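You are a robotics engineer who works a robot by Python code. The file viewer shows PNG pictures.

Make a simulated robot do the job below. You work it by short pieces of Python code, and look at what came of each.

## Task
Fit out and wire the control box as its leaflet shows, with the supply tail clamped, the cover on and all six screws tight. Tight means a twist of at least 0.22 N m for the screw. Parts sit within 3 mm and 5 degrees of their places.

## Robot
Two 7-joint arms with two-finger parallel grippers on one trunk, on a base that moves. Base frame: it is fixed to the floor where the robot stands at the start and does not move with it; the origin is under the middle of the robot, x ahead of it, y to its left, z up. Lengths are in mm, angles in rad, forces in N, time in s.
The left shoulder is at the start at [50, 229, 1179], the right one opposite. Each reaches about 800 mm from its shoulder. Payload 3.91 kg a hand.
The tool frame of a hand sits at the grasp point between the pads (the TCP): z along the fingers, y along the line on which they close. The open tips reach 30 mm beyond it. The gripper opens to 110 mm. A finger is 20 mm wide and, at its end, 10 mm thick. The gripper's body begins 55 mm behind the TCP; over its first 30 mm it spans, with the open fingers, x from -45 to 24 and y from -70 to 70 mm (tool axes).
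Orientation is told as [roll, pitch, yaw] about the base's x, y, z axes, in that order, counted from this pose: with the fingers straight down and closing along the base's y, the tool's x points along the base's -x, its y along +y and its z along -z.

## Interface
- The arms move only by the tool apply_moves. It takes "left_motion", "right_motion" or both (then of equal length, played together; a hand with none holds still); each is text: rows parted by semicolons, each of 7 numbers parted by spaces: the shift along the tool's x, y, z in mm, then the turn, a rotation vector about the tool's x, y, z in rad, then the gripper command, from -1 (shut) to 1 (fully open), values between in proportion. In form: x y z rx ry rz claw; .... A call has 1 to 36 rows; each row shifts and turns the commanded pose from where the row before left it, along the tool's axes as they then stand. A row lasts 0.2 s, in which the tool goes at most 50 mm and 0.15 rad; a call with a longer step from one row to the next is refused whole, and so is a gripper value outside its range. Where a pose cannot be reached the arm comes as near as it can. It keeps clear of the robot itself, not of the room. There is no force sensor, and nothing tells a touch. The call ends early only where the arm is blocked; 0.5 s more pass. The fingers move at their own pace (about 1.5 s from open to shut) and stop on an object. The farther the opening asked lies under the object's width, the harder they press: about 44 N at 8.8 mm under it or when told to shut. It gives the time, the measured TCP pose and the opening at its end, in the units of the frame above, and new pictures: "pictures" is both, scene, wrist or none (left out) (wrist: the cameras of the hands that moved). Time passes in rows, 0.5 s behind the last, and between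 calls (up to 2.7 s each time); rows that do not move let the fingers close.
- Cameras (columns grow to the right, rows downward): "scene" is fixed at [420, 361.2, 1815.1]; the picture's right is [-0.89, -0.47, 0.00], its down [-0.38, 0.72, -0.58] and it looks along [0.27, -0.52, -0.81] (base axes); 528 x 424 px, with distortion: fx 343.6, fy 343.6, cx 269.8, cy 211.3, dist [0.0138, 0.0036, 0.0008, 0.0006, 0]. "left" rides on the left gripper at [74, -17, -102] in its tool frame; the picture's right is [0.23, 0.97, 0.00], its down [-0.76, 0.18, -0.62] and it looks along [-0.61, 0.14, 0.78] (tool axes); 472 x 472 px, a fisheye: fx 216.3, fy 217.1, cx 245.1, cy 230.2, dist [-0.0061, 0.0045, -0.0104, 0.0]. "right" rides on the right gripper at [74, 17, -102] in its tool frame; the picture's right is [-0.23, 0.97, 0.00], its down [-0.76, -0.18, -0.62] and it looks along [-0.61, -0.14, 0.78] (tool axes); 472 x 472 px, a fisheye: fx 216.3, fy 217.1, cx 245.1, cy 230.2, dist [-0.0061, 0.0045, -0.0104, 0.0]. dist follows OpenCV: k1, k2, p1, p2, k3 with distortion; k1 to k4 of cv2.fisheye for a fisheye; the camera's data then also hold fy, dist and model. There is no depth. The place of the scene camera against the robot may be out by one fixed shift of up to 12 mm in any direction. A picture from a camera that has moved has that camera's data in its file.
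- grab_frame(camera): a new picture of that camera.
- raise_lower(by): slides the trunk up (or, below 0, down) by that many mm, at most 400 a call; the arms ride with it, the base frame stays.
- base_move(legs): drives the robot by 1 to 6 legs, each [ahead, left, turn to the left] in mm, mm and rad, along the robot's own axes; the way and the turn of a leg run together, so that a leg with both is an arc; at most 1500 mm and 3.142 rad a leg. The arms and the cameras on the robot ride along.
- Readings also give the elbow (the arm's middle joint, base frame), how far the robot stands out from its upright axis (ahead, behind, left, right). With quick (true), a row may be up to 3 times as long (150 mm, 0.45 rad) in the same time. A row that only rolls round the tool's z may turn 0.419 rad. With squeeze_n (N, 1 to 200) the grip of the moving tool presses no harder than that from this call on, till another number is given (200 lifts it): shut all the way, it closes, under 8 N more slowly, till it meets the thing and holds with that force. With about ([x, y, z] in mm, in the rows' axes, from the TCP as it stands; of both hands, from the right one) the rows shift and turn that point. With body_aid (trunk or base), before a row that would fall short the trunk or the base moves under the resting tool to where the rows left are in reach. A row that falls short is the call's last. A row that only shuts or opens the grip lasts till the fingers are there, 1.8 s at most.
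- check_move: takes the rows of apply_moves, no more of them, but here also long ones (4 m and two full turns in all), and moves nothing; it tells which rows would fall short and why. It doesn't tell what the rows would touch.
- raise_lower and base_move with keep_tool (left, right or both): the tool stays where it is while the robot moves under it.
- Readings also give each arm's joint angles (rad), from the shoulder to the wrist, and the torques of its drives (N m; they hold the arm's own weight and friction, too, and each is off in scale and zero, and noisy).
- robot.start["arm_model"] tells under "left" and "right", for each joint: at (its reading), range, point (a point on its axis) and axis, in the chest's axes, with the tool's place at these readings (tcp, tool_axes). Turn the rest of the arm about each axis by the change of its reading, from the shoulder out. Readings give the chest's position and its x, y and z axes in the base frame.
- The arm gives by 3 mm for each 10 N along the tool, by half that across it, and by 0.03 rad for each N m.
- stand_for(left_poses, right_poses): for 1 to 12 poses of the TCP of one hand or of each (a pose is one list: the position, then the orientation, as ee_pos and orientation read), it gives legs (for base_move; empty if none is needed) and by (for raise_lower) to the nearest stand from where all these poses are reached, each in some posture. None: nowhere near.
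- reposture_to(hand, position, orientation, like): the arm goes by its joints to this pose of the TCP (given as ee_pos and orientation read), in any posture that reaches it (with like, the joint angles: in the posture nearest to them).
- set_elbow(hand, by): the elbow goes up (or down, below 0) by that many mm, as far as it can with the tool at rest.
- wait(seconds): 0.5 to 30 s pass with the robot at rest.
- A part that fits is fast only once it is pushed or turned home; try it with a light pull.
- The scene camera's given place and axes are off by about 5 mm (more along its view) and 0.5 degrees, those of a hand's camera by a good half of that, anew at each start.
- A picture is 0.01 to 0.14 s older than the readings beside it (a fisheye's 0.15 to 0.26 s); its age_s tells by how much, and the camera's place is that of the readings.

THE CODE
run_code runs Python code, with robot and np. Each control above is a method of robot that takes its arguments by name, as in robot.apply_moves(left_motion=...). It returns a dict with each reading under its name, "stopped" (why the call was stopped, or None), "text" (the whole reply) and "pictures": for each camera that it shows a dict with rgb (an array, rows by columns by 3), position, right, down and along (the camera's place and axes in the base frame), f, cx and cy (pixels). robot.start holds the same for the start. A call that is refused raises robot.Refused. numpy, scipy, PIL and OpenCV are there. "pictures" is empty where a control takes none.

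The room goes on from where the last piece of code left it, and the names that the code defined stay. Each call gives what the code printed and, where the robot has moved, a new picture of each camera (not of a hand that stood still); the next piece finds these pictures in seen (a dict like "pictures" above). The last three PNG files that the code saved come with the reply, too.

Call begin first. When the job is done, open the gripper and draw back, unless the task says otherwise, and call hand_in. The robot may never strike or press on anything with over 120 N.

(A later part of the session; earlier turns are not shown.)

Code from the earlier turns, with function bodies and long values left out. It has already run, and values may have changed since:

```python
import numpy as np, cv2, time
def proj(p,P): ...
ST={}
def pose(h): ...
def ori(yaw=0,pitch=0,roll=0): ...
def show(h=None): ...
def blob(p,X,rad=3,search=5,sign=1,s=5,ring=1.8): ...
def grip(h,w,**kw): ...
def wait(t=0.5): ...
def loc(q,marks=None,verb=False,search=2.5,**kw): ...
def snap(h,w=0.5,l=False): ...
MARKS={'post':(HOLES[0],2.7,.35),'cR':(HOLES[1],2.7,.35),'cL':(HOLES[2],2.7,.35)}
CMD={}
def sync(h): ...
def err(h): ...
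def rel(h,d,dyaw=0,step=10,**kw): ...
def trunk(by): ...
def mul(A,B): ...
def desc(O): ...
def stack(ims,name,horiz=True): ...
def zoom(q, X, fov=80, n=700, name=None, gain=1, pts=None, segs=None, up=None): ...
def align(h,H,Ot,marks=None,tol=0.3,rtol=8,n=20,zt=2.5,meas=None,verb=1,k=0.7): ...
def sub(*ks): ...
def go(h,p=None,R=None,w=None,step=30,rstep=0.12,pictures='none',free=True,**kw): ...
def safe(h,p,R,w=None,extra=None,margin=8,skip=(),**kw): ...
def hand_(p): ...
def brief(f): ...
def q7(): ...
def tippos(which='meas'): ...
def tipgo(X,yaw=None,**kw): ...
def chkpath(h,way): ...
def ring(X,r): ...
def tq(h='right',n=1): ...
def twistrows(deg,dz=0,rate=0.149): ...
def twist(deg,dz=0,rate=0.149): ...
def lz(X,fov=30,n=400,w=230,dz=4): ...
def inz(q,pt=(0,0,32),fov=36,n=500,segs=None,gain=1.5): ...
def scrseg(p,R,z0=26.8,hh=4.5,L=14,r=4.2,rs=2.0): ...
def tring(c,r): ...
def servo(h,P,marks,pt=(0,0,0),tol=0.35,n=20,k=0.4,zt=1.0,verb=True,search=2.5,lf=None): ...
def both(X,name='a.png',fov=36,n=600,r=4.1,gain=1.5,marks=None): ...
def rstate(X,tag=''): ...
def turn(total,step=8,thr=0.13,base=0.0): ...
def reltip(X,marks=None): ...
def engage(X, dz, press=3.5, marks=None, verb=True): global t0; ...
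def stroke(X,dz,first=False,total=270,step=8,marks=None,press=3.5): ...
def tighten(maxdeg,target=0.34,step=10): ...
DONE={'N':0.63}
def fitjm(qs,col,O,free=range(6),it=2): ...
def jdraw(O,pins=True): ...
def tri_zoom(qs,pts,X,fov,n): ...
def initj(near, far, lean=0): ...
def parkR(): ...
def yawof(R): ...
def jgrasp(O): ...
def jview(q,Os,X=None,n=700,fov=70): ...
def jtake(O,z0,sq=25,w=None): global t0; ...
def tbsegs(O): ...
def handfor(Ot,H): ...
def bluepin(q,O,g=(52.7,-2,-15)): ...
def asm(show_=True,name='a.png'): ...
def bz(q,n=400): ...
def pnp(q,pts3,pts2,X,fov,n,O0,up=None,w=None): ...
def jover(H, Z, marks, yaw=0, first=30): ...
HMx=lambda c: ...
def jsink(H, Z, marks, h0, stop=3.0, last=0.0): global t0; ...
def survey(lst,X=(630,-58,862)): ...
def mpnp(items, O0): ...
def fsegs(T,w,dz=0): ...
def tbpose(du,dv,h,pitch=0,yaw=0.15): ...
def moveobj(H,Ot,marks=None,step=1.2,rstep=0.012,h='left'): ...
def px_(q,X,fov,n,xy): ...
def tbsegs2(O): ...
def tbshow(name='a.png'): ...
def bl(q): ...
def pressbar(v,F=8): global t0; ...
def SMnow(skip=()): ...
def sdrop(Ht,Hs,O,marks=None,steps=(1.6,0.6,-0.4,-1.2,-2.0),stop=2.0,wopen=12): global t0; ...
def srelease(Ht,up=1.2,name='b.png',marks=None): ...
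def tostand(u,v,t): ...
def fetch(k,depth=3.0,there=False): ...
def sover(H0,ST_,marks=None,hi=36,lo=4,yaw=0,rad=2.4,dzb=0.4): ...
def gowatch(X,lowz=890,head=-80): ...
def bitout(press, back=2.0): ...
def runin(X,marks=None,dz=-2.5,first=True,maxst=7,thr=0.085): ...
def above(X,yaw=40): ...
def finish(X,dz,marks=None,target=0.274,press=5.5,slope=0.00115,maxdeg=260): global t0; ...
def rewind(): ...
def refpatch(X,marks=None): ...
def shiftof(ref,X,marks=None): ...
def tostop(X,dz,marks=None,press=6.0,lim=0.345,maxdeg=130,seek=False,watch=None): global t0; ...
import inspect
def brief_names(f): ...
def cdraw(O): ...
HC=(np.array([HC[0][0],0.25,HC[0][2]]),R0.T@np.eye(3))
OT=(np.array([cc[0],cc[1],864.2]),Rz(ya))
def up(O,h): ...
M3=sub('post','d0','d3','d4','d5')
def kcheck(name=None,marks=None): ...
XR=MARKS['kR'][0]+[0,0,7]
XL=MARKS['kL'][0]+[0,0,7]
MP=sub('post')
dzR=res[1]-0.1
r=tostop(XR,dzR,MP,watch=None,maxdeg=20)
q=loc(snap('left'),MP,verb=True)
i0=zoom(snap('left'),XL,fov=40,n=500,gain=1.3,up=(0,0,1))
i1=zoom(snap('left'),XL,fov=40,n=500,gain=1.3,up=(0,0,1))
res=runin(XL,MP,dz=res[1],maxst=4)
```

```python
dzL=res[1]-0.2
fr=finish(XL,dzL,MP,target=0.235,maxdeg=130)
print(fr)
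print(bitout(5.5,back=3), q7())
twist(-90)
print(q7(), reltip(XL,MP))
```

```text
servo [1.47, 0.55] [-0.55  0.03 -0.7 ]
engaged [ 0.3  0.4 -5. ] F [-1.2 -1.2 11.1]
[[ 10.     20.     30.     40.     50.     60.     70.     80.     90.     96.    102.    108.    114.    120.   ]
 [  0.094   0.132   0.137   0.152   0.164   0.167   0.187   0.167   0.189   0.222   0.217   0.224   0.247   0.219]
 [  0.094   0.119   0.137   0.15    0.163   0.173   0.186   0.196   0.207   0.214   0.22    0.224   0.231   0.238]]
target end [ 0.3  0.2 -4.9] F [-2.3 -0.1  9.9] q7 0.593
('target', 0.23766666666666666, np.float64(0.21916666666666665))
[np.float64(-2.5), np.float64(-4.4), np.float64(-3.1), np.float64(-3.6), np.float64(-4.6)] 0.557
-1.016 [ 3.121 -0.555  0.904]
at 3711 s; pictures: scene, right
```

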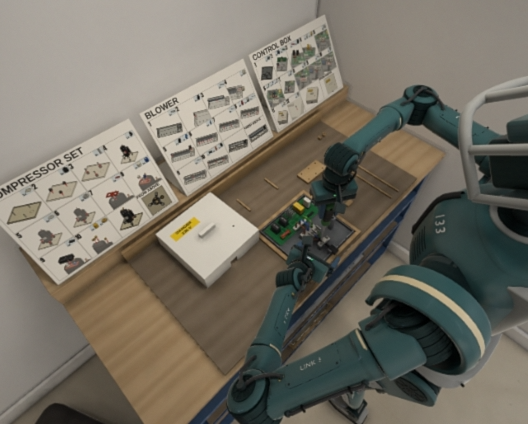

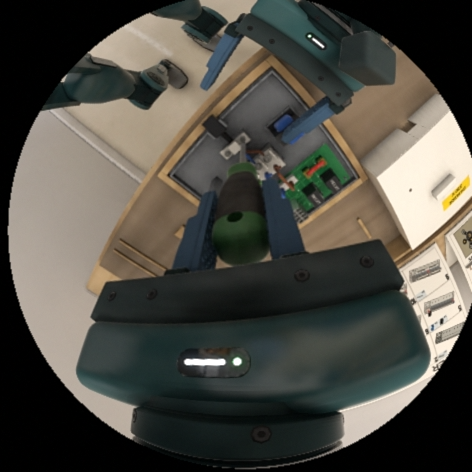

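```python
twist(90)
print(q7(), reltip(XL,MP))
r=tostop(XL,dzL,MP,watch=None,maxdeg=110)
print(r,q7())
q=loc(snap('left'),MP,verb=True)
zoom(q,(574.4,-60,868),fov=60,n=600,gain=1.3,up=(0,0,1),name='a.png',segs=cdraw(OT))
```

```text
0.553 [ 1.033 -2.905  0.095]
servo [3.01, 0.54] [-0.51  0.19 -0.21]
engaged [ 0.5  0.2 -4.9] F [-1.5 -2.  13.3]
stop deg 61.6 t7 [0.32 0.32 0.24 0.3  0.32 0.32 0.3  0.31 0.31 0.31 0.3  0.32 0.3  0.31 0.28 0.31 0.3  0.31 0.31 0.32 0.32 0.32 0.31 0.33 0.32 0.32 0.29 0.32 0.31 0.32 0.31
 0.32 0.32 0.32 0.32 0.33 0.32 0.32 0.31 0.32 0.33 0.32 0.34 0.28 0.37] depth [ 1.3  0.5 -4.6]
eased to -0.05
  out 0.1 None
  out -2.7 None
  out -5.4 None
  out -1.5 None
  out -1.6 None
('stop', np.float64(0.37)) 1.588
loc ['post'] [-0.61  0.09 -0.32  0.18  0.11 -0.27] res 0.03
at 3803 s; pictures: scene, right, a.png
```

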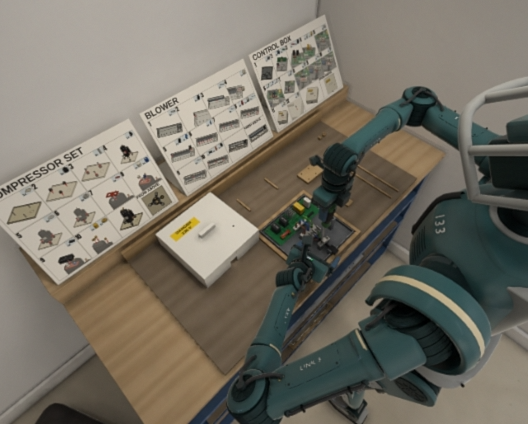

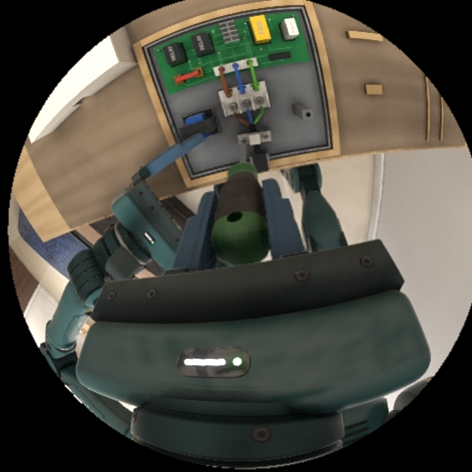

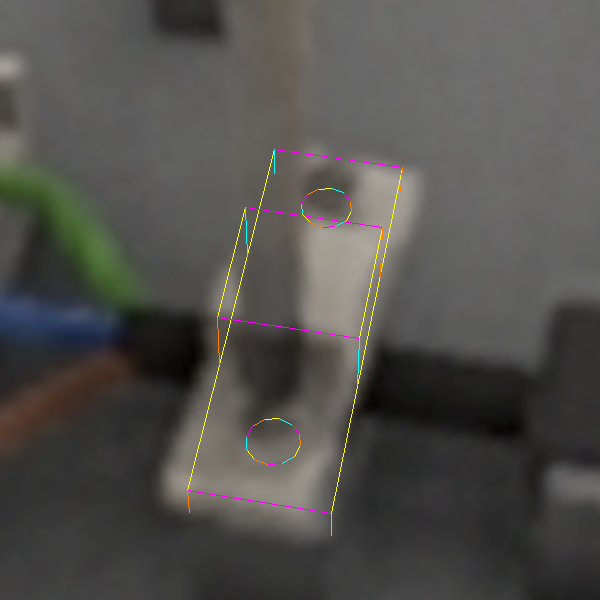

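```python
r=tostop(XL,dzL,MP,watch=None,maxdeg=30,lim=0.39)
print(r,q7())
```

```text
servo [1.18, 0.28] [-0.05 -0.28  0.11]
engaged [ 1.   0.3 -5.5] F [ 0.2 -1.1 12.6]
stop deg 3.2 t7 [0.13 0.3  0.36 0.42] depth [ 0.9  0.2 -6. ]
eased to 0.02
  out -1.4 None
  out -0.6 None
  out -1.1 None
  out -1.3 None
  out -1.5 None
('stop', np.float64(0.42)) 1.6
at 3819 s; pictures: scene
```

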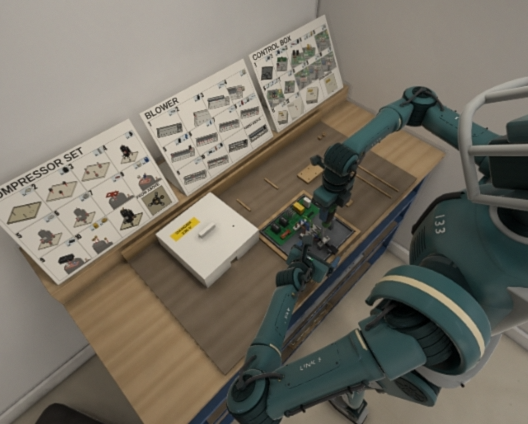

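```python
DONE['cL']=0.42
rel('right',(0,0,16),step=4)
tipgo(XR+[0,0,14],None,step=8,free=False)
twist(np.degrees(-1.90-q7()))
tipgo(XR+[0,0,2],None,step=4,free=False)
print(tippos(),q7(),reltip(XR,MP))
r=tostop(XR,dzR,MP,watch=None,maxdeg=100,lim=0.37)
print(r,q7())
```

```text
[584.69  -74.669 870.7  ] -1.894 [ 8.869  0.162 -1.123]
Traceback (most recent call last):
  File "code283", line 7, in <module>
    r=tostop(XR,dzR,MP,watch=None,maxdeg=100,lim=0.37)
  File "code235", line 11, in tostop
    r,f=engage(X,dz,press,marks); b=t0[6]; done=0; A=[]; why='range'
        ~~~~~~^^^^^^^^^^^^^^^^^^
  File "code170", line 8, in engage
    q=servo('right',X+[0,0,dz+5.5],marks,pt=TIPC,tol=0.7,zt=1.5,k=0.6,verb=verb)
  File "code162", line 7, in servo
    if np.abs(e).max()>6: raise Halt('servo error large '+str(e))
                          ^^^^^^^^^^^^^^^^^^^^^^^^^^^^^^^^^^^^^^^
Halt: servo error large [-8.982 -0.193  1.458]
at 3828 s; pictures: scene, right
```

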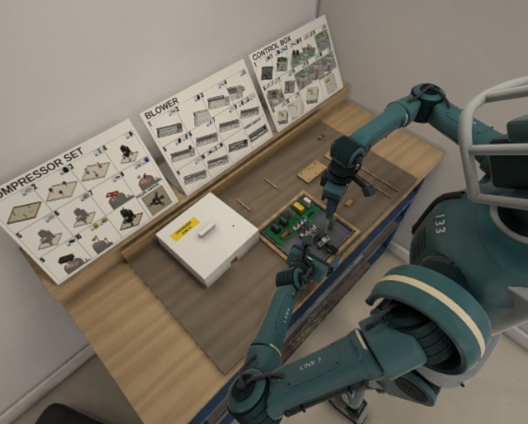

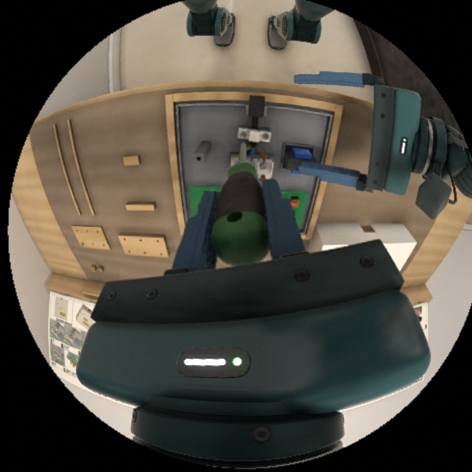

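```python
show('right'); print(err('right')); print(desc(CMD['right']),desc(pose('right')))
print(tippos(),tippos('cmd'))
q=loc(snap('left'),MP,verb=True)
zoom(q,(578,-65,868),fov=70,n=600,gain=1.3,up=(0,0,1),name='a.png',segs=cdraw(OT))
```

```text
right [ 583.4  -74.6 1050.9] rpy [ 0.2 -0.2 16. ] w 31.3 q [ 1.53  0.34 -1.54  1.87 -1.6   1.59 -1.89] el [ 550. -374. 1234.]
[ 9.814 -0.352 -2.074  4.316 -2.797 11.611]
[ 573.44  -74.2  1053.2  -179.98    0.01 -164.67] [ 583.35  -74.58 1050.9   179.83    0.23 -164.  ]
[584.94  -74.599 870.902] [574.515 -75.017 873.2  ]
loc: no marks
at 3829 s; pictures: scene, a.png
```

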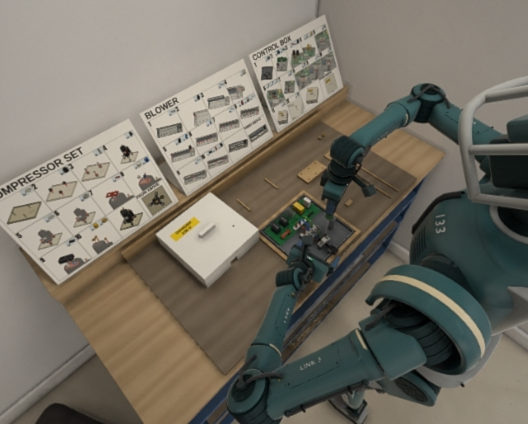

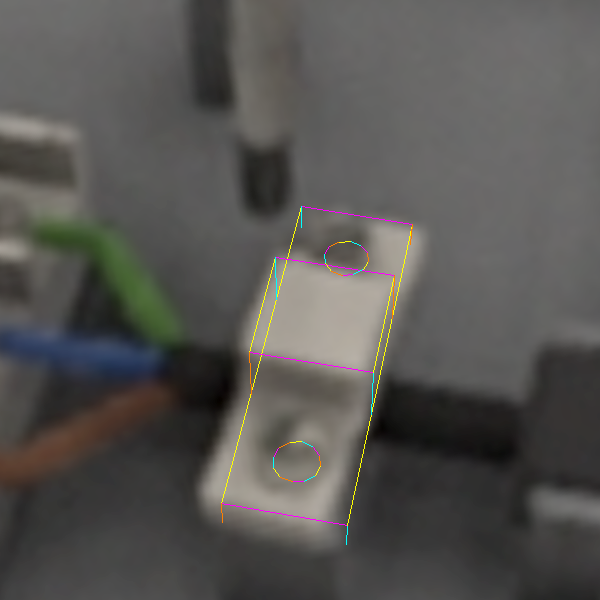

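```python
sync('right')
rel('right',(0,0,5),step=3,)
tipgo(XR+[0,0,4],None,step=4,free=False)
print(tippos(),q7(),reltip(XR,MP))
r=tostop(XR,dzR,MP,watch=None,maxdeg=100,lim=0.37)
print(r,q7())
```

```text
[573.062 -74.007 874.502] -1.859 [-1.667  0.542  4.427]
servo [1.63, 0.71, 0.67] [ 0.6   0.3  -0.29]
engaged [-0.5 -0.1 -5.1] F [-0.9 -0.8 11.3]
stop deg 4.0 t7 [0.19 0.31 0.33 0.33 0.38] depth [-0.5 -0.  -4.8]
eased to -0.01
  out 0.5 None
  out -0.5 None
  out -0.5 None
  out -1.7 None
  out -1.7 None
('stop', np.float64(0.38)) -1.845
at 3848 s; pictures: scene, right
```

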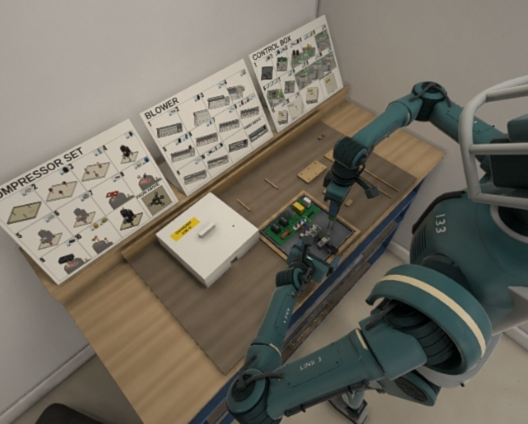

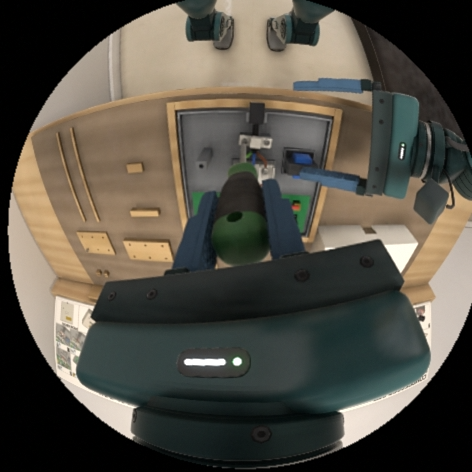

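```python
DONE['cR']=0.38
sync('right')
rel('right',(0,0,10),step=3); rel('right',(0,0,65),step=12)
go('right',*parkR())
sync('left')
q0=loc(snap('left'),MP,verb=True,search=3.5)
p,R=pose('left')
safe('left',p+[0,30,50],ori(100,30))
safe('left',(610,-20,1000),ori(30),w=100)
safe('left',(700,-45,985),ori(0),w=105)
DM=sub('post','d0','d3','d4','d5','d7','d8')
q1=loc(snap('left'),DM,verb=True,search=3.5)
zoom(q1,(640,-60,850),fov=250,n=900,gain=1.2,name='a.png')
safe('left',(650,-45,950),ori(0),w=105)
q2=loc(snap('left'),DM,verb=True,search=3.5)
zoom(q2,(590,-60,860),fov=130,n=800,gain=1.2,name='b.png',segs=cdraw(OT))
zoom(q0,(630,-60,860),fov=220,n=900,gain=1.3,name='c.png',up=(0,0,1))
```

```text
loc ['post'] [-0.59  0.05 -0.24  0.14  0.09 -0.28] res 0.03
loc ['post', 'd0', 'd4', 'd7', 'd8'] [-0.34 -0.35 -0.36 -0.39  0.36  2.32] res 0.29
loc ['post', 'd3', 'd4', 'd5', 'd7'] [-0.98 -0.06 -0.24 -0.17  0.52  1.18] res 0.32
at 3862 s; pictures: scene, right, left, a.png, b.png, c.png
```

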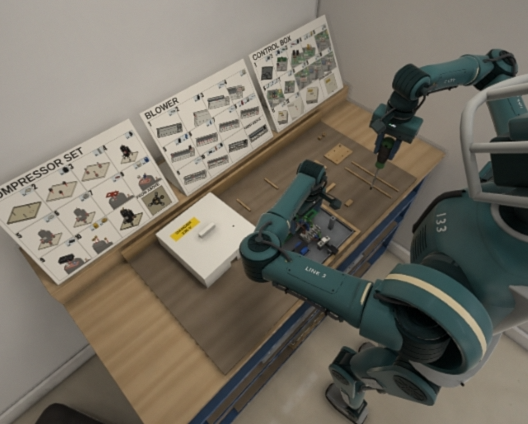

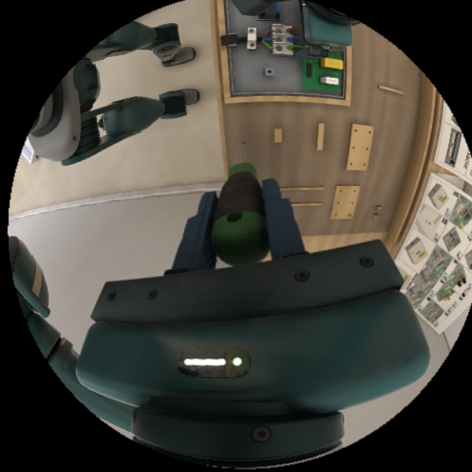

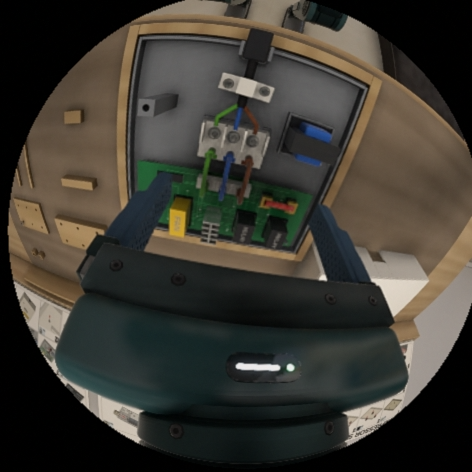

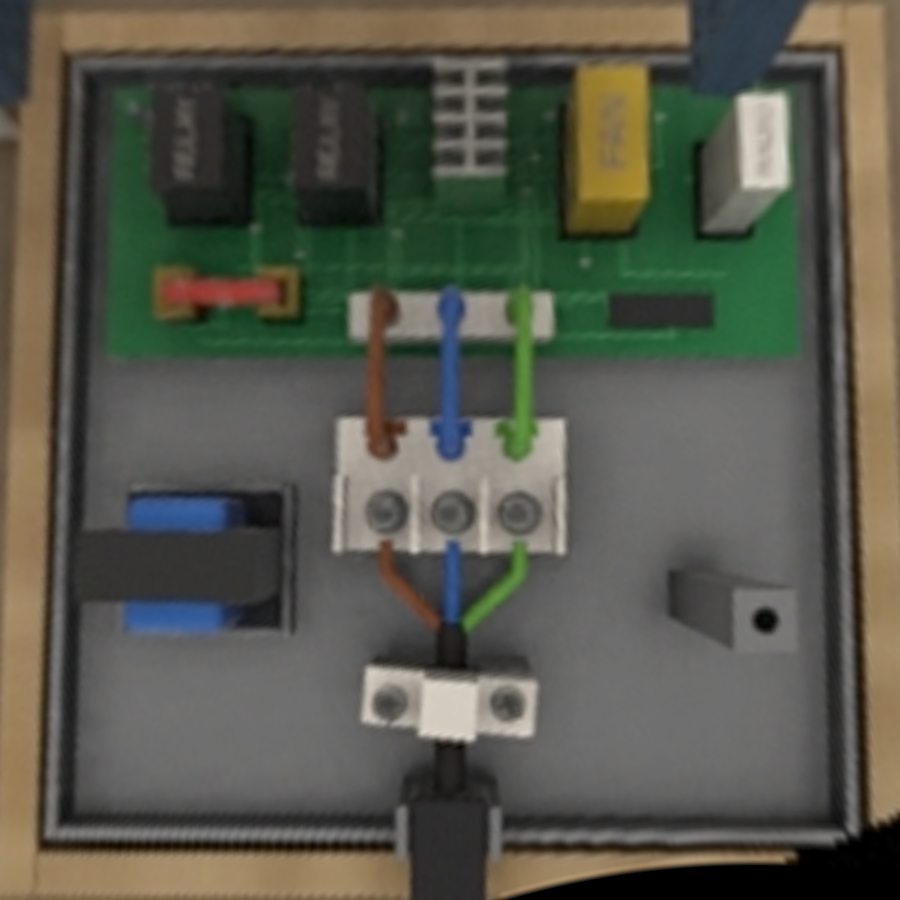

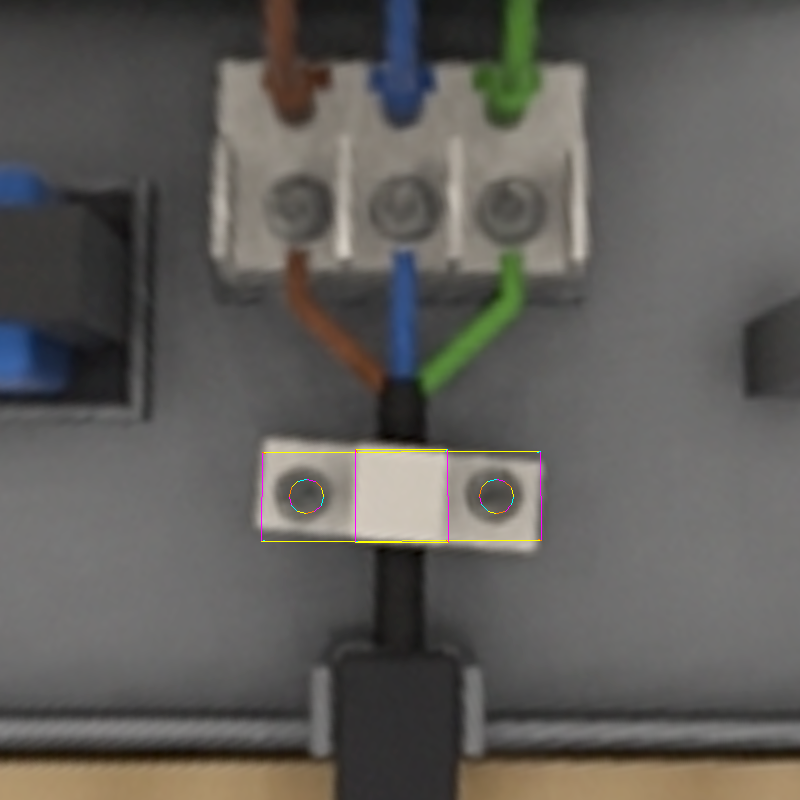

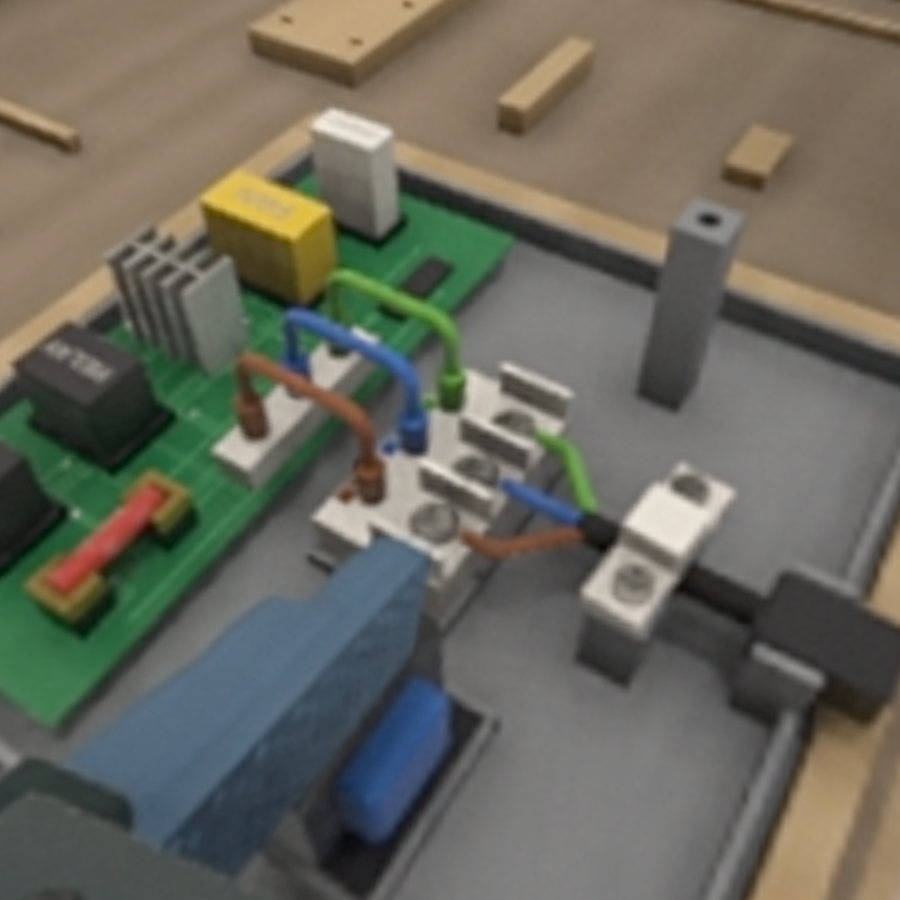

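```python
import cv2
def plane(q,c,z,half=(14,30),s=10):
    us=np.arange(half[0],-half[0],-1/s); vs=np.arange(half[1],-half[1],-1/s)
    U,V=np.meshgrid(us,vs,indexing='ij')
    P=np.stack([U+c[0],V+c[1],np.full_like(U,z)],-1).reshape(-1,3)
    try: uv=np.asarray(proj(q,P)); assert uv.shape==(len(P),2)
    except Exception: uv=np.array([proj(q,x) for x in P])
    uv=uv.reshape(U.shape+(2,)).astype(np.float32)
    return cv2.remap(q['rgb'].astype(np.float32).mean(2),uv[...,0],uv[...,1],cv2.INTER_CUBIC),us,vs
def clampyaw(q):
    im,us,vs=plane(q,OT[0],864.2)
    out=[]
    for side in (1,-1):
        pts=[]
        for j,v in enumerate(vs):
            if 9.5<abs(v)<20.5 and j%5==0:
                col=im[:,j]; g=np.gradient(cv2.GaussianBlur(col.reshape(-1,1),(1,0),0,sigmaY=3).ravel())
                m=(us*side>4.9)&(us*side<11)
                k=np.where(m)[0]; gg=g[k]*side; w=np.clip(gg-0.5*gg.max(),0,None)
                pts.append((v,(us[k]*w).sum()/w.sum()))
        pts=np.array(pts); a,b=np.polyfit(pts[:,0],pts[:,1],1); out.append((round(-np.degrees(np.arctan(a)),2),round(b,2)))
    return out
print(clampyaw(q2),clampyaw(q1))
```

```text
[(np.float64(-4.75), np.float64(7.42)), (np.float64(-4.68), np.float64(-6.92))] [(np.float64(-4.75), np.float64(7.29)), (np.float64(-4.27), np.float64(-7.14))]
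at 3862 s; pictures: none, as the robot has not moved
```

```python
Tt=handfor(OT,HC)
safe('left',(600,-50,975),ori(45),w=26)
go('left',Tt[0]+[0,0,45],Tt[1],step=15)
align('left',HC,up(OT,40),M3,tol=0.6,zt=2.5)
trunk(-25)
align('left',HC,up(OT,15),M3,tol=0.5,zt=1.5)
trunk(-10)
align('left',HC,up(OT,4),M3,tol=0.4,zt=1.0)
trunk(-3)
align('left',HC,up(OT,0.6),M3,tol=0.3,zt=0.7,rtol=5)
q=loc(snap('left'),M3,verb=True); print(desc(mul(q['T'],HC))); show('left')
zoom(q,OT[0],fov=60,n=700,segs=cdraw(OT),gain=1.8,name='a.png')
```

```text
Traceback (most recent call last):
  File "code288", line 4, in <module>
    align('left',HC,up(OT,40),M3,tol=0.6,zt=2.5)
    ~~~~~^^^^^^^^^^^^^^^^^^^^^^^^^^^^^^^^^^^^^^^
TypeError: plane() takes from 3 to 5 positional arguments but 7 were given
at 3867 s; pictures: scene, left
```

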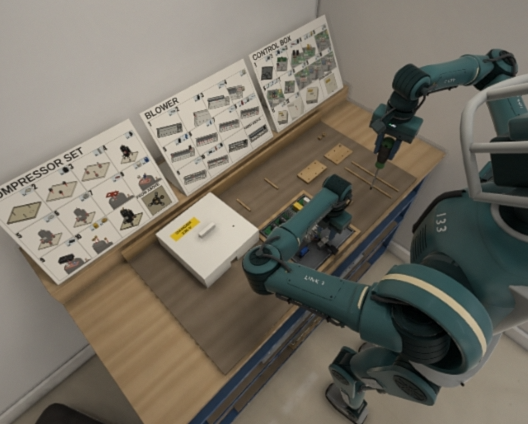

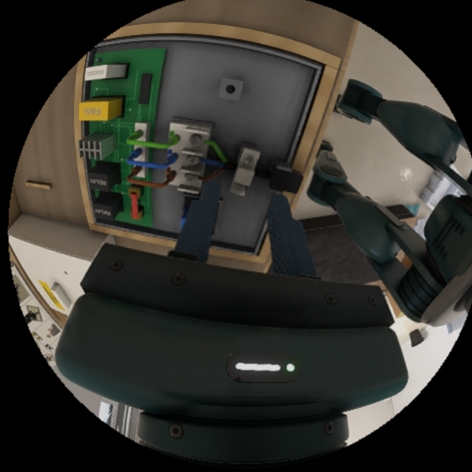

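```python
import types
plane_k=plane
users=[n for n,f in list(globals().items()) if isinstance(f,types.FunctionType) and 'plane' in f.__code__.co_names]
print(users)
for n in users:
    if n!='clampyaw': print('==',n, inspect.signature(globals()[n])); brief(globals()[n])
print('== blob'); brief(blob)
print('== proj'); brief(proj)
```

```text
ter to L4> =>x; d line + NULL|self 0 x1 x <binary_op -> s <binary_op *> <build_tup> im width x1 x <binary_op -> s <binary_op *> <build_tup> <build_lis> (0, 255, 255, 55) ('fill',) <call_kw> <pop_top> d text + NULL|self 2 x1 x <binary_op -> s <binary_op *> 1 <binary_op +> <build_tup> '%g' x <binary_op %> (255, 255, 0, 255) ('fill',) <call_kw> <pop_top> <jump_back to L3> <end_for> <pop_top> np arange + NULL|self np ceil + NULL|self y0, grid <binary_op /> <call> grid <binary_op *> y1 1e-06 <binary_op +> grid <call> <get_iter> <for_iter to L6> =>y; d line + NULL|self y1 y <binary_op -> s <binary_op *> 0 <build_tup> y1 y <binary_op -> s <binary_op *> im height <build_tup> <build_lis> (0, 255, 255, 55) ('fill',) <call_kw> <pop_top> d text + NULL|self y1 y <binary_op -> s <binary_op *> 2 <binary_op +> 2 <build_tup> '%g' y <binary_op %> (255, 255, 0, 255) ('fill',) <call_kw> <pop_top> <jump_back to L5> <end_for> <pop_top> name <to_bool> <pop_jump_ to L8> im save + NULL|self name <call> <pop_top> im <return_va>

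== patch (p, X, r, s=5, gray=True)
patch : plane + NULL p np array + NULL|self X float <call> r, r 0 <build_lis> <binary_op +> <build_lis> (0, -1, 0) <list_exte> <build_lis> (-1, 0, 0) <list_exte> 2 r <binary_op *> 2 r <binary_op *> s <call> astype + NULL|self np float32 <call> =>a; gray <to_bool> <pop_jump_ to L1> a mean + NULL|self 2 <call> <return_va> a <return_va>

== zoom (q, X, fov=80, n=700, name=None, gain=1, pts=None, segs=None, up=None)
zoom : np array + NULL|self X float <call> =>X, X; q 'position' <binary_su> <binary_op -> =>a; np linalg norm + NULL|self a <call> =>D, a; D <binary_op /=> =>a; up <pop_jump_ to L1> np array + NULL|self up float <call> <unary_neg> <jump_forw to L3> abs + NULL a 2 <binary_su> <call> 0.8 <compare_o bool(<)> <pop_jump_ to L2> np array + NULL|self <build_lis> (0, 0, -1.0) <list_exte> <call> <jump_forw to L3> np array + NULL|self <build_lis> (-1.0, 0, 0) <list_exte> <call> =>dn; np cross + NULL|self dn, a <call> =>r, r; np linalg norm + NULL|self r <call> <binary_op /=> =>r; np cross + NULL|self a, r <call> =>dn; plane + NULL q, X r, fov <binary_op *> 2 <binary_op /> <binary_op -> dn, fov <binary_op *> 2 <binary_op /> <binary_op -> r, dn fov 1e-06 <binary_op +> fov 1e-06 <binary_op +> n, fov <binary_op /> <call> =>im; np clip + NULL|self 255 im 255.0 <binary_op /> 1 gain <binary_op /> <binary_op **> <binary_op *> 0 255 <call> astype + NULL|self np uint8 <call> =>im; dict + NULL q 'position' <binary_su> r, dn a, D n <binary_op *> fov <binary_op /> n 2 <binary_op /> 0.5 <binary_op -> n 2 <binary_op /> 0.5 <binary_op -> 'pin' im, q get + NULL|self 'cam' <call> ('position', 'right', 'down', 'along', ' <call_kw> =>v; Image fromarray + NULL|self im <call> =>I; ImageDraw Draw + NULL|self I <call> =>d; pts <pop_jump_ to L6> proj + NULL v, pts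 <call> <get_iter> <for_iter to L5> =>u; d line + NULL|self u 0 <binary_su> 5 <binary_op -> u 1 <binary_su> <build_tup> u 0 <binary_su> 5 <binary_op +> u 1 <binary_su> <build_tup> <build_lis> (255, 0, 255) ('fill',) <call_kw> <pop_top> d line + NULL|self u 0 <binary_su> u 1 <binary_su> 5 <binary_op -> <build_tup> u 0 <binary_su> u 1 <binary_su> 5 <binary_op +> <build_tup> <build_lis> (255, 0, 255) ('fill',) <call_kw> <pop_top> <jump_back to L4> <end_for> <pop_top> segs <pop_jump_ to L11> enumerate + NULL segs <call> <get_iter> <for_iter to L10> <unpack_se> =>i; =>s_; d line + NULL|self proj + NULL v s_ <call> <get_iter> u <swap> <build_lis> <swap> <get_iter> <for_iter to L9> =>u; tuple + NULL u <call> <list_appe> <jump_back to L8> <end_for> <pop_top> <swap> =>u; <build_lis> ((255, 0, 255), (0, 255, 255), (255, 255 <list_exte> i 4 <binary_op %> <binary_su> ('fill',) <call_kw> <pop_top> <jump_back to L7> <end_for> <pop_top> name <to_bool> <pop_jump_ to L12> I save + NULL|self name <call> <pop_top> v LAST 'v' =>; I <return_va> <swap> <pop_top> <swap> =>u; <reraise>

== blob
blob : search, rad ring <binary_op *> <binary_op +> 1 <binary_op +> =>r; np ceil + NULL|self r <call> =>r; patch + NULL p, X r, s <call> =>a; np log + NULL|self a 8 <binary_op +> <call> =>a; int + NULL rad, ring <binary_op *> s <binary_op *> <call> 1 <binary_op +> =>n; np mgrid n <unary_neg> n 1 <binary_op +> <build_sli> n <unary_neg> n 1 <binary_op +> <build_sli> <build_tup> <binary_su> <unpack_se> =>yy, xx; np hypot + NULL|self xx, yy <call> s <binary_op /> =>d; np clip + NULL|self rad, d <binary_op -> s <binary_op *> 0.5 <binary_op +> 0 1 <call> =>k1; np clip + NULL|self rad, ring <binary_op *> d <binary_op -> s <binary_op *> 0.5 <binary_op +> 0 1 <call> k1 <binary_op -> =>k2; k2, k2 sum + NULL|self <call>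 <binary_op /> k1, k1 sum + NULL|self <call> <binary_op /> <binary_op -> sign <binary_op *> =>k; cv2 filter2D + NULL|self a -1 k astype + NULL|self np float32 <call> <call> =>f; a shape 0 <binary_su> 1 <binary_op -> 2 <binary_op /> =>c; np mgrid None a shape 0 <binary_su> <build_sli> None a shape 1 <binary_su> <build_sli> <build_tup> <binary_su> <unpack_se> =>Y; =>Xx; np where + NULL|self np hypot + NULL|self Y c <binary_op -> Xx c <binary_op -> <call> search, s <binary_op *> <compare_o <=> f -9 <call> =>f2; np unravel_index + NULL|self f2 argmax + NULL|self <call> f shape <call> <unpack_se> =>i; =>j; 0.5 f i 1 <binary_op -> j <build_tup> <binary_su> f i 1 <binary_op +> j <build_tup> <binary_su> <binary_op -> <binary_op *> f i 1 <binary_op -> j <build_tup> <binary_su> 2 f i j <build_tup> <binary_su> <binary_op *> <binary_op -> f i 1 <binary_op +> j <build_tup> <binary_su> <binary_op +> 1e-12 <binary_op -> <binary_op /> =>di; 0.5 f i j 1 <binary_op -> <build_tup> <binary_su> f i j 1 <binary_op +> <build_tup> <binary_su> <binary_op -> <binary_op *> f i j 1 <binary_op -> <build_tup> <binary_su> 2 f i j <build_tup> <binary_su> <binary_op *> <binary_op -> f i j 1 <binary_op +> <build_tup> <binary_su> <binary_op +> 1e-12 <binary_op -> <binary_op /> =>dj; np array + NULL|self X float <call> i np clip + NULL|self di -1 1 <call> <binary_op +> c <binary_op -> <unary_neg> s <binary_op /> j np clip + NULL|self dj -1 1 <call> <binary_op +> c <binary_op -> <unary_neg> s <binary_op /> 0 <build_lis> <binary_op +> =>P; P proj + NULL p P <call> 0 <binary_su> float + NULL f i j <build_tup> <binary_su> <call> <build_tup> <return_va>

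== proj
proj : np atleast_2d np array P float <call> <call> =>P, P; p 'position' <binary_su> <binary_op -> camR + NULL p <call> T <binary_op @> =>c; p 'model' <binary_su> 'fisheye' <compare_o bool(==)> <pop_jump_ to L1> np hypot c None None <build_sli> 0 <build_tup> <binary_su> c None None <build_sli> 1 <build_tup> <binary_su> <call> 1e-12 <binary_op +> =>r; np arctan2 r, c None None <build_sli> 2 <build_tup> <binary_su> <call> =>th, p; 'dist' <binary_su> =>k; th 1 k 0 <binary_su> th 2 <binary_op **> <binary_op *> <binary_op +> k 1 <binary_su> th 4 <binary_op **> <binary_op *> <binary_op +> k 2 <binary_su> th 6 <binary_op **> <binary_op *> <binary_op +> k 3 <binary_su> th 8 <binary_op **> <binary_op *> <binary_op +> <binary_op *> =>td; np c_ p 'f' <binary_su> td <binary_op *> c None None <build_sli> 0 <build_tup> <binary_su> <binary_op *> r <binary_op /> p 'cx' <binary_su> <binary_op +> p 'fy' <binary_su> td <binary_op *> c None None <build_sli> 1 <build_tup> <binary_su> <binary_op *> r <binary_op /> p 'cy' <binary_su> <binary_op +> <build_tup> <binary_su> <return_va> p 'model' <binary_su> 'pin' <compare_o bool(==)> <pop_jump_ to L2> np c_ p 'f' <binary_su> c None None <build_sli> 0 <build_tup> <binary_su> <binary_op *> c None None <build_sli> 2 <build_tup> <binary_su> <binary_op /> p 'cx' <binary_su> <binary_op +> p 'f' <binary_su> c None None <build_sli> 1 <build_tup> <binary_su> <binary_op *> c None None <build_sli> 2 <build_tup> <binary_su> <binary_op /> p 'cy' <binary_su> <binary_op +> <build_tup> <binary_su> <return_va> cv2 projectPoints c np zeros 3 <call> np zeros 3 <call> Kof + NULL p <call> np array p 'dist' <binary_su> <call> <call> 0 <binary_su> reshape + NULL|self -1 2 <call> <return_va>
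at 3867 s; pictures: none, as the robot has not moved
```

```python
def plane(p,O,a,b,W,H,s):
    nx=int(W*s); ny=int(H*s)
    xs=(np.arange(nx)+0.5)/s; ys=(np.arange(ny)+0.5)/s
    P=np.array(O,float)+xs[None,:,None]*np.array(a,float)+ys[:,None,None]*np.array(b,float)
    uv=proj(p,P.reshape(-1,3)).reshape(ny,nx,2).astype(np.float32)
    return cv2.remap(p['rgb'],uv[...,0],uv[...,1],cv2.INTER_CUBIC)
def clampyaw(q):
    im,us,vs=plane_k(q,OT[0],864.2)
    out=[]
    for side in (1,-1):
        pts=[]
        for j,v in enumerate(vs):
            if 9.5<abs(v)<20.5 and j%5==0:
                col=im[:,j]; g=np.gradient(cv2.GaussianBlur(col.reshape(-1,1),(1,0),0,sigmaY=3).ravel())
                m=(us*side>4.9)&(us*side<11)
                k=np.where(m)[0]; gg=g[k]*side; w=np.clip(gg-0.5*gg.max(),0,None)
                pts.append((v,(us[k]*w).sum()/w.sum()))
        pts=np.array(pts); a,b=np.polyfit(pts[:,0],pts[:,1],1); out.append((round(-float(np.degrees(np.arctan(a))),2),round(float(b),2)))
    return out
print(users, q2['loc'][1].reshape(-1,2))
for k in ['post','d3','d4','d5','d7']:
    X,rad,thr=MARKS[k]; b=blob(q2,X,rad,2.5,np.sign(thr)); print(k,np.round(b[0]-X,2),round(b[2],2), np.round(proj(q2,X)[0]-b[1],2))
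q=loc(snap('left'),M3,verb=True); print(desc(mul(q['T'],HC))); show('left')
zoom(q,OT[0],fov=60,n=600,segs=cdraw(OT),gain=1.6,name='a.png')
```

```text
['topview', 'patch', 'zoom', 'clampyaw'] [[-0.064 -0.026]
 [ 0.206 -0.02 ]
 [ 0.042  0.321]
 [-0.213 -0.163]
 [ 0.063 -0.065]]
post [0.02 0.05 0.  ] 1.34 [-0.06 -0.03]
d3 [ 0.09 -0.24  0.  ] 0.27 [ 0.21 -0.02]
d4 [-0.41 -0.07  0.  ] 0.27 [0.03 0.33]
d5 [0.16 0.28 0.  ] 0.21 [-0.21 -0.16]
d7 [ 0.1  -0.03  0.  ] 0.3 [ 0.05 -0.06]
loc ['post', 'd0', 'd3', 'd4', 'd5'] [ 0.03 -0.25  0.11  0.06  0.17  2.26] res 0.28
[573.2  -59.86 909.39  -0.04   0.09  90.01]
left [573.1 -58.5 937.4] rpy [-0.1  0.1 89.8] w 26.8 q [ 1.23  0.29 -1.59  1.79 -1.92  1.53 -0.06] el [ 537.  242. 1146.]
at 3867 s; pictures: scene, left, a.png
```

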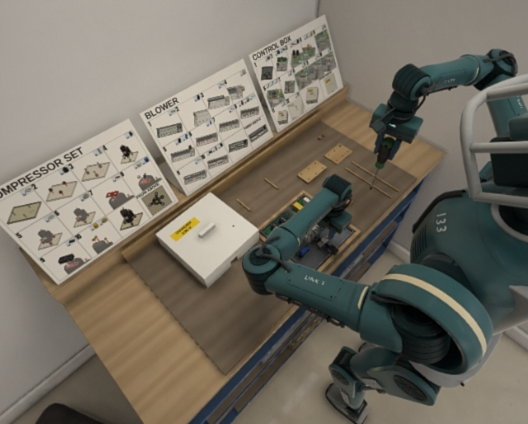

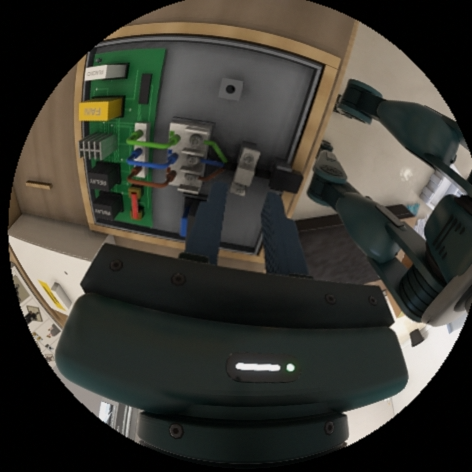

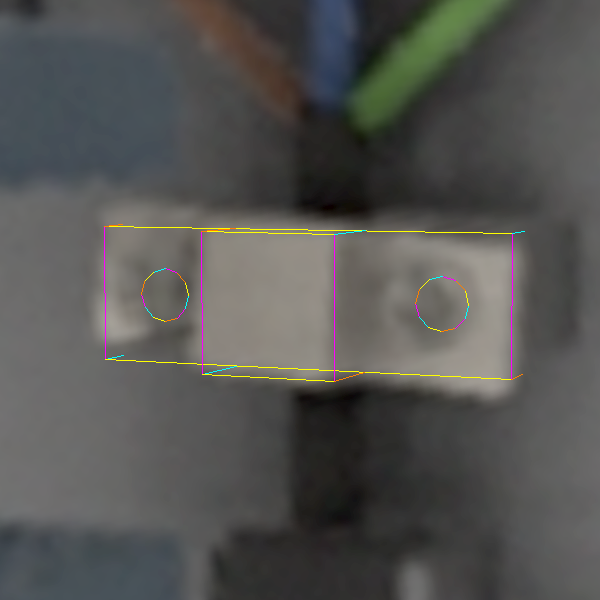

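```python
sync('left')
align('left',HC,up(OT,42),M3,tol=0.6,zt=2.5)
trunk(-27)
align('left',HC,up(OT,15),M3,tol=0.5,zt=1.5)
trunk(-10)
align('left',HC,up(OT,4.5),M3,tol=0.4,zt=1.0)
trunk(-3.5)
align('left',HC,up(OT,0.8),M3,tol=0.3,zt=0.7,rtol=5)
q=loc(snap('left'),M3,verb=True); print(desc(mul(q['T'],HC))); show('left')
zoom(q,OT[0],fov=60,n=700,segs=cdraw(OT),gain=1.8,name='a.png')
```

```text
align 0 [ 1.16 -0.31 -3.16] [2.  0.7 0.4]
align 1 [0.59 0.35 0.11] [1.8 1.4 0.5]
align 0 [0.56 0.9  0.02] [1.7 0.9 0.3]
align 1 [-0.39 -0.18 -0.63] [0.5 1.7 0.5]
align 0 [-0.09 -0.31 -1.1 ] [ 2.2  1.2 -0. ]
align 4 [-0.19 -0.3   0.22] [2.4 1.2 0.5]
align 0 [-0.33 -0.31 -0.63] [0.9 0.8 0.8]
align 3 [-0.34 -0.22  0.65] [1.5 1.7 0.8]
loc ['post', 'd0', 'd3', 'd4', 'd5'] [-0.64 -0.5   0.12  0.12  0.08  3.73] res 0.24
[574.71 -59.92 864.41  -0.1    0.06  90.04]
left [576.  -58.5 892.5] rpy [-0.1  0.1 89.8] w 26.8 q [ 1.24  0.29 -1.61  1.78 -1.91  1.51 -0.06] el [ 537.  240. 1107.]
at 3881 s; pictures: scene, right, left, a.png
```

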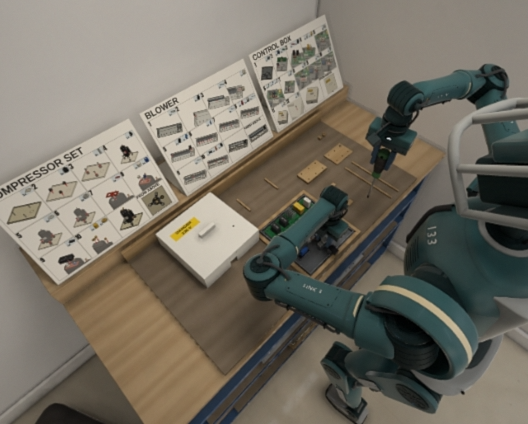

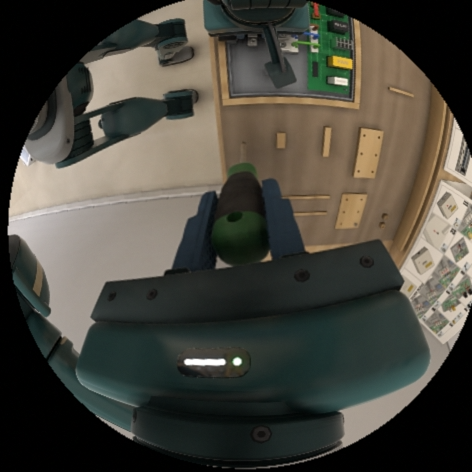

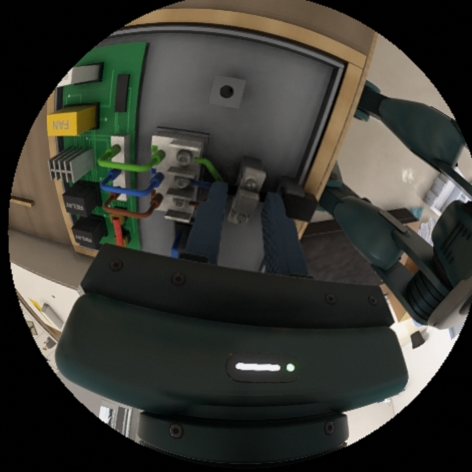

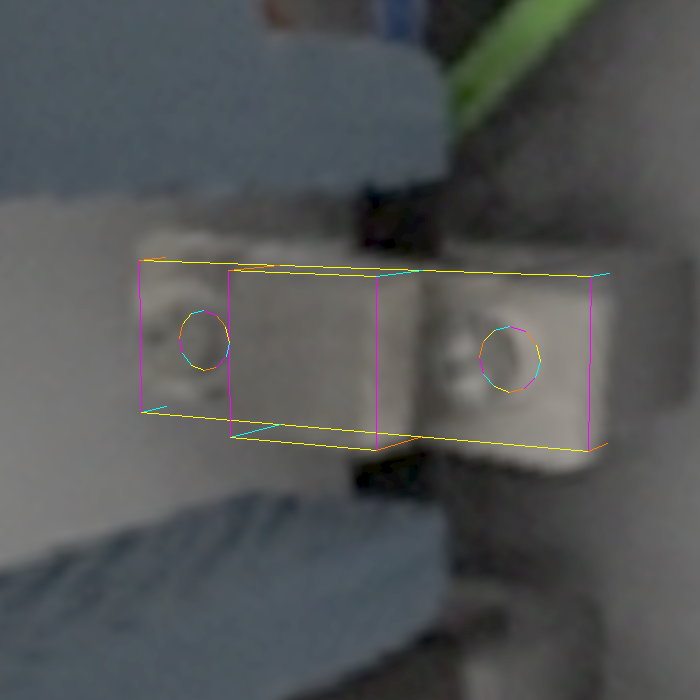

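```python
t0=tq('left',3)
ims=[]
grip('left',0,squeeze_n=10); wait(1.0)
print(ST['left_gripper_width'],np.round(tq('left',3)-t0,2))
q=loc(snap('left'),M3,verb=True); print(desc(mul(q['T'],HC)))
ims.append(zoom(q,OT[0],fov=60,n=600,segs=cdraw(OT),gain=1.8))
wait(2.0)
print(ST['left_gripper_width'],np.round(tq('left',3)-t0,2))
q=loc(snap('left'),M3,verb=True); print(desc(mul(q['T'],HC)))
ims.append(zoom(q,OT[0],fov=60,n=600,segs=cdraw(OT),gain=1.8))
stack(ims,'a.png')
```

```text
14.7 [ 0.4   0.31  0.25 -0.21 -0.02  0.03  0.17]
loc ['post', 'd0', 'd3', 'd4', 'd5'] [-1.   -0.61  0.26 -0.24 -0.53  2.37] res 0.29
[574.38 -60.01 864.04  -0.08   0.1   89.63]
14.6 [ 0.56  0.52  0.24 -0.26 -0.01  0.06  0.15]
loc ['post', 'd0', 'd3', 'd4', 'd5'] [-1.07 -0.59  0.22 -0.08 -0.27  2.28] res 0.21
[574.35 -60.04 864.03  -0.04   0.17  89.62]
at 3891 s; pictures: scene, left, a.png
```

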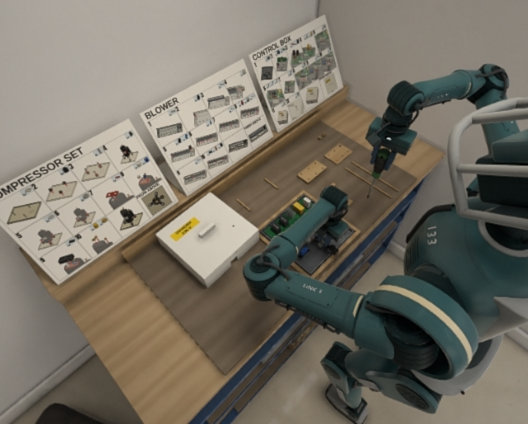

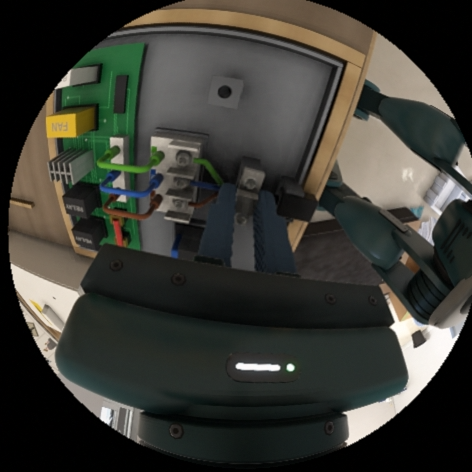

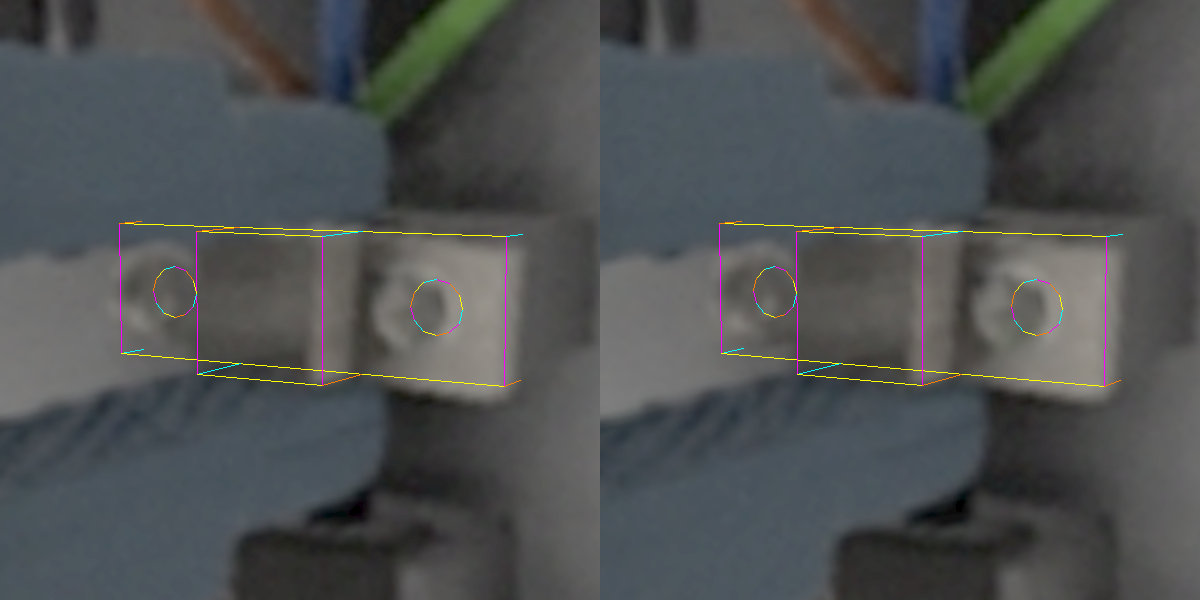

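```python
ims=[]
grip('left',0,squeeze_n=22)
for i in range(3):
    wait(2.0)
    q=loc(snap('left'),M3); print(ST['left_gripper_width'],np.round(tq('left',3)-t0,2),desc(mul(q['T'],HC)),np.round(q['loc'][0][5],1))
    ims.append(zoom(q,OT[0],fov=60,n=500,segs=cdraw(OT),gain=1.8))
stack(ims,'a.png')
```

```text
14.2 [ 1.03  0.92  0.25 -0.43  0.    0.51  0.3 ] [574.36 -59.98 863.78  -0.05   0.27  89.37] -1.2
14.0 [ 0.51  0.73  0.29 -0.22  0.02  0.01  0.28] [574.35 -59.95 863.99  -0.05   0.18  89.35] -1.3
13.9 [ 0.47  0.85  0.28 -0.33  0.01  0.08  0.3 ] [574.31 -59.93 864.04  -0.06   0.24  89.35] -1.6
at 3908 s; pictures: scene, a.png
```

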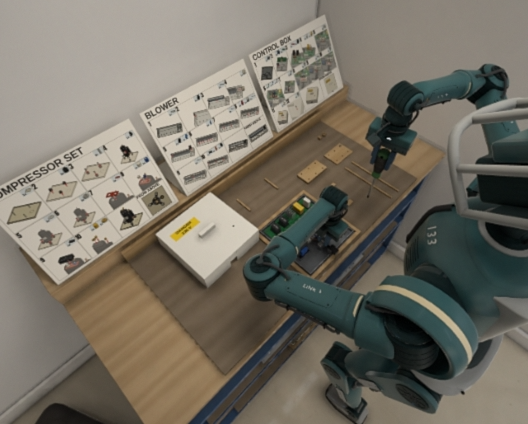

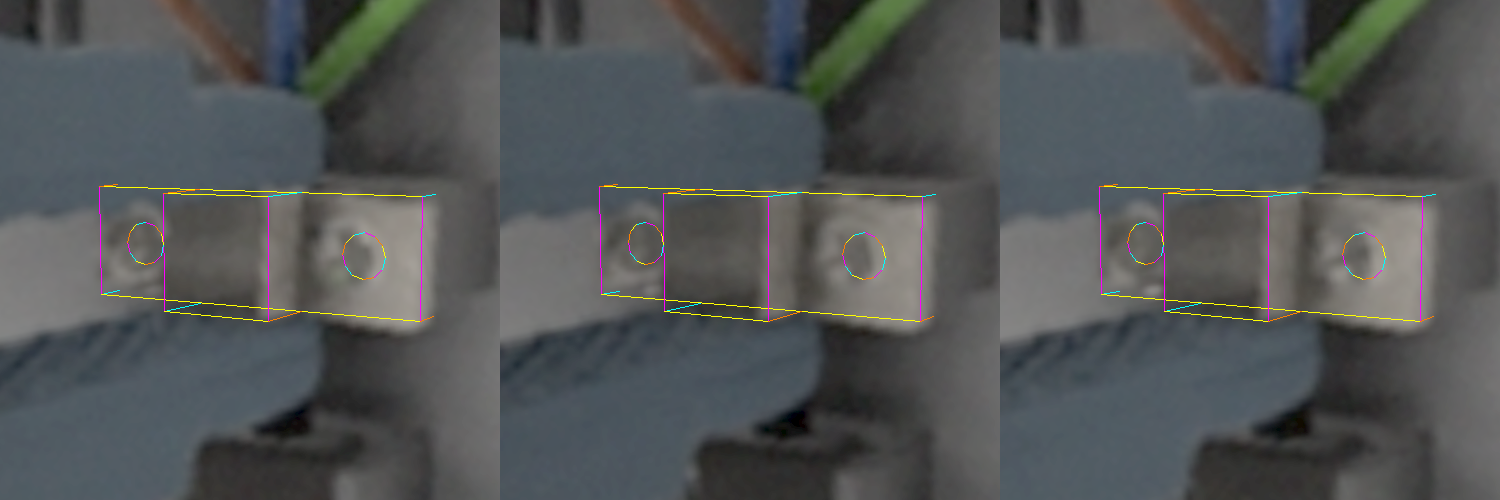

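```python
ims=[]
for i in range(3):
    wait(8.0)
    q=loc(snap('left'),M3); print(ST['left_gripper_width'],np.round(tq('left',3)-t0,2),desc(mul(q['T'],HC)),np.round(q['loc'][0][5],1))
    ims.append(zoom(q,OT[0],fov=60,n=500,segs=cdraw(OT),gain=1.8))
stack(ims,'a.png')
```

```text
13.7 [ 0.31  0.49  0.11 -0.45 -0.09  0.11  0.33] [574.35 -59.81 864.36  -0.13   0.24  89.13] -6.5
13.6 [ 0.35  0.6   0.17 -0.52 -0.01  0.15  0.28] [574.39 -59.71 864.63  -0.1    0.25  89.22] -6.9
13.6 [ 0.72  0.3   0.09 -0.55  0.01  0.26  0.17] [574.44 -59.63 864.26  -0.15   0.28  89.39] -5.9
at 3940 s; pictures: scene, a.png
```

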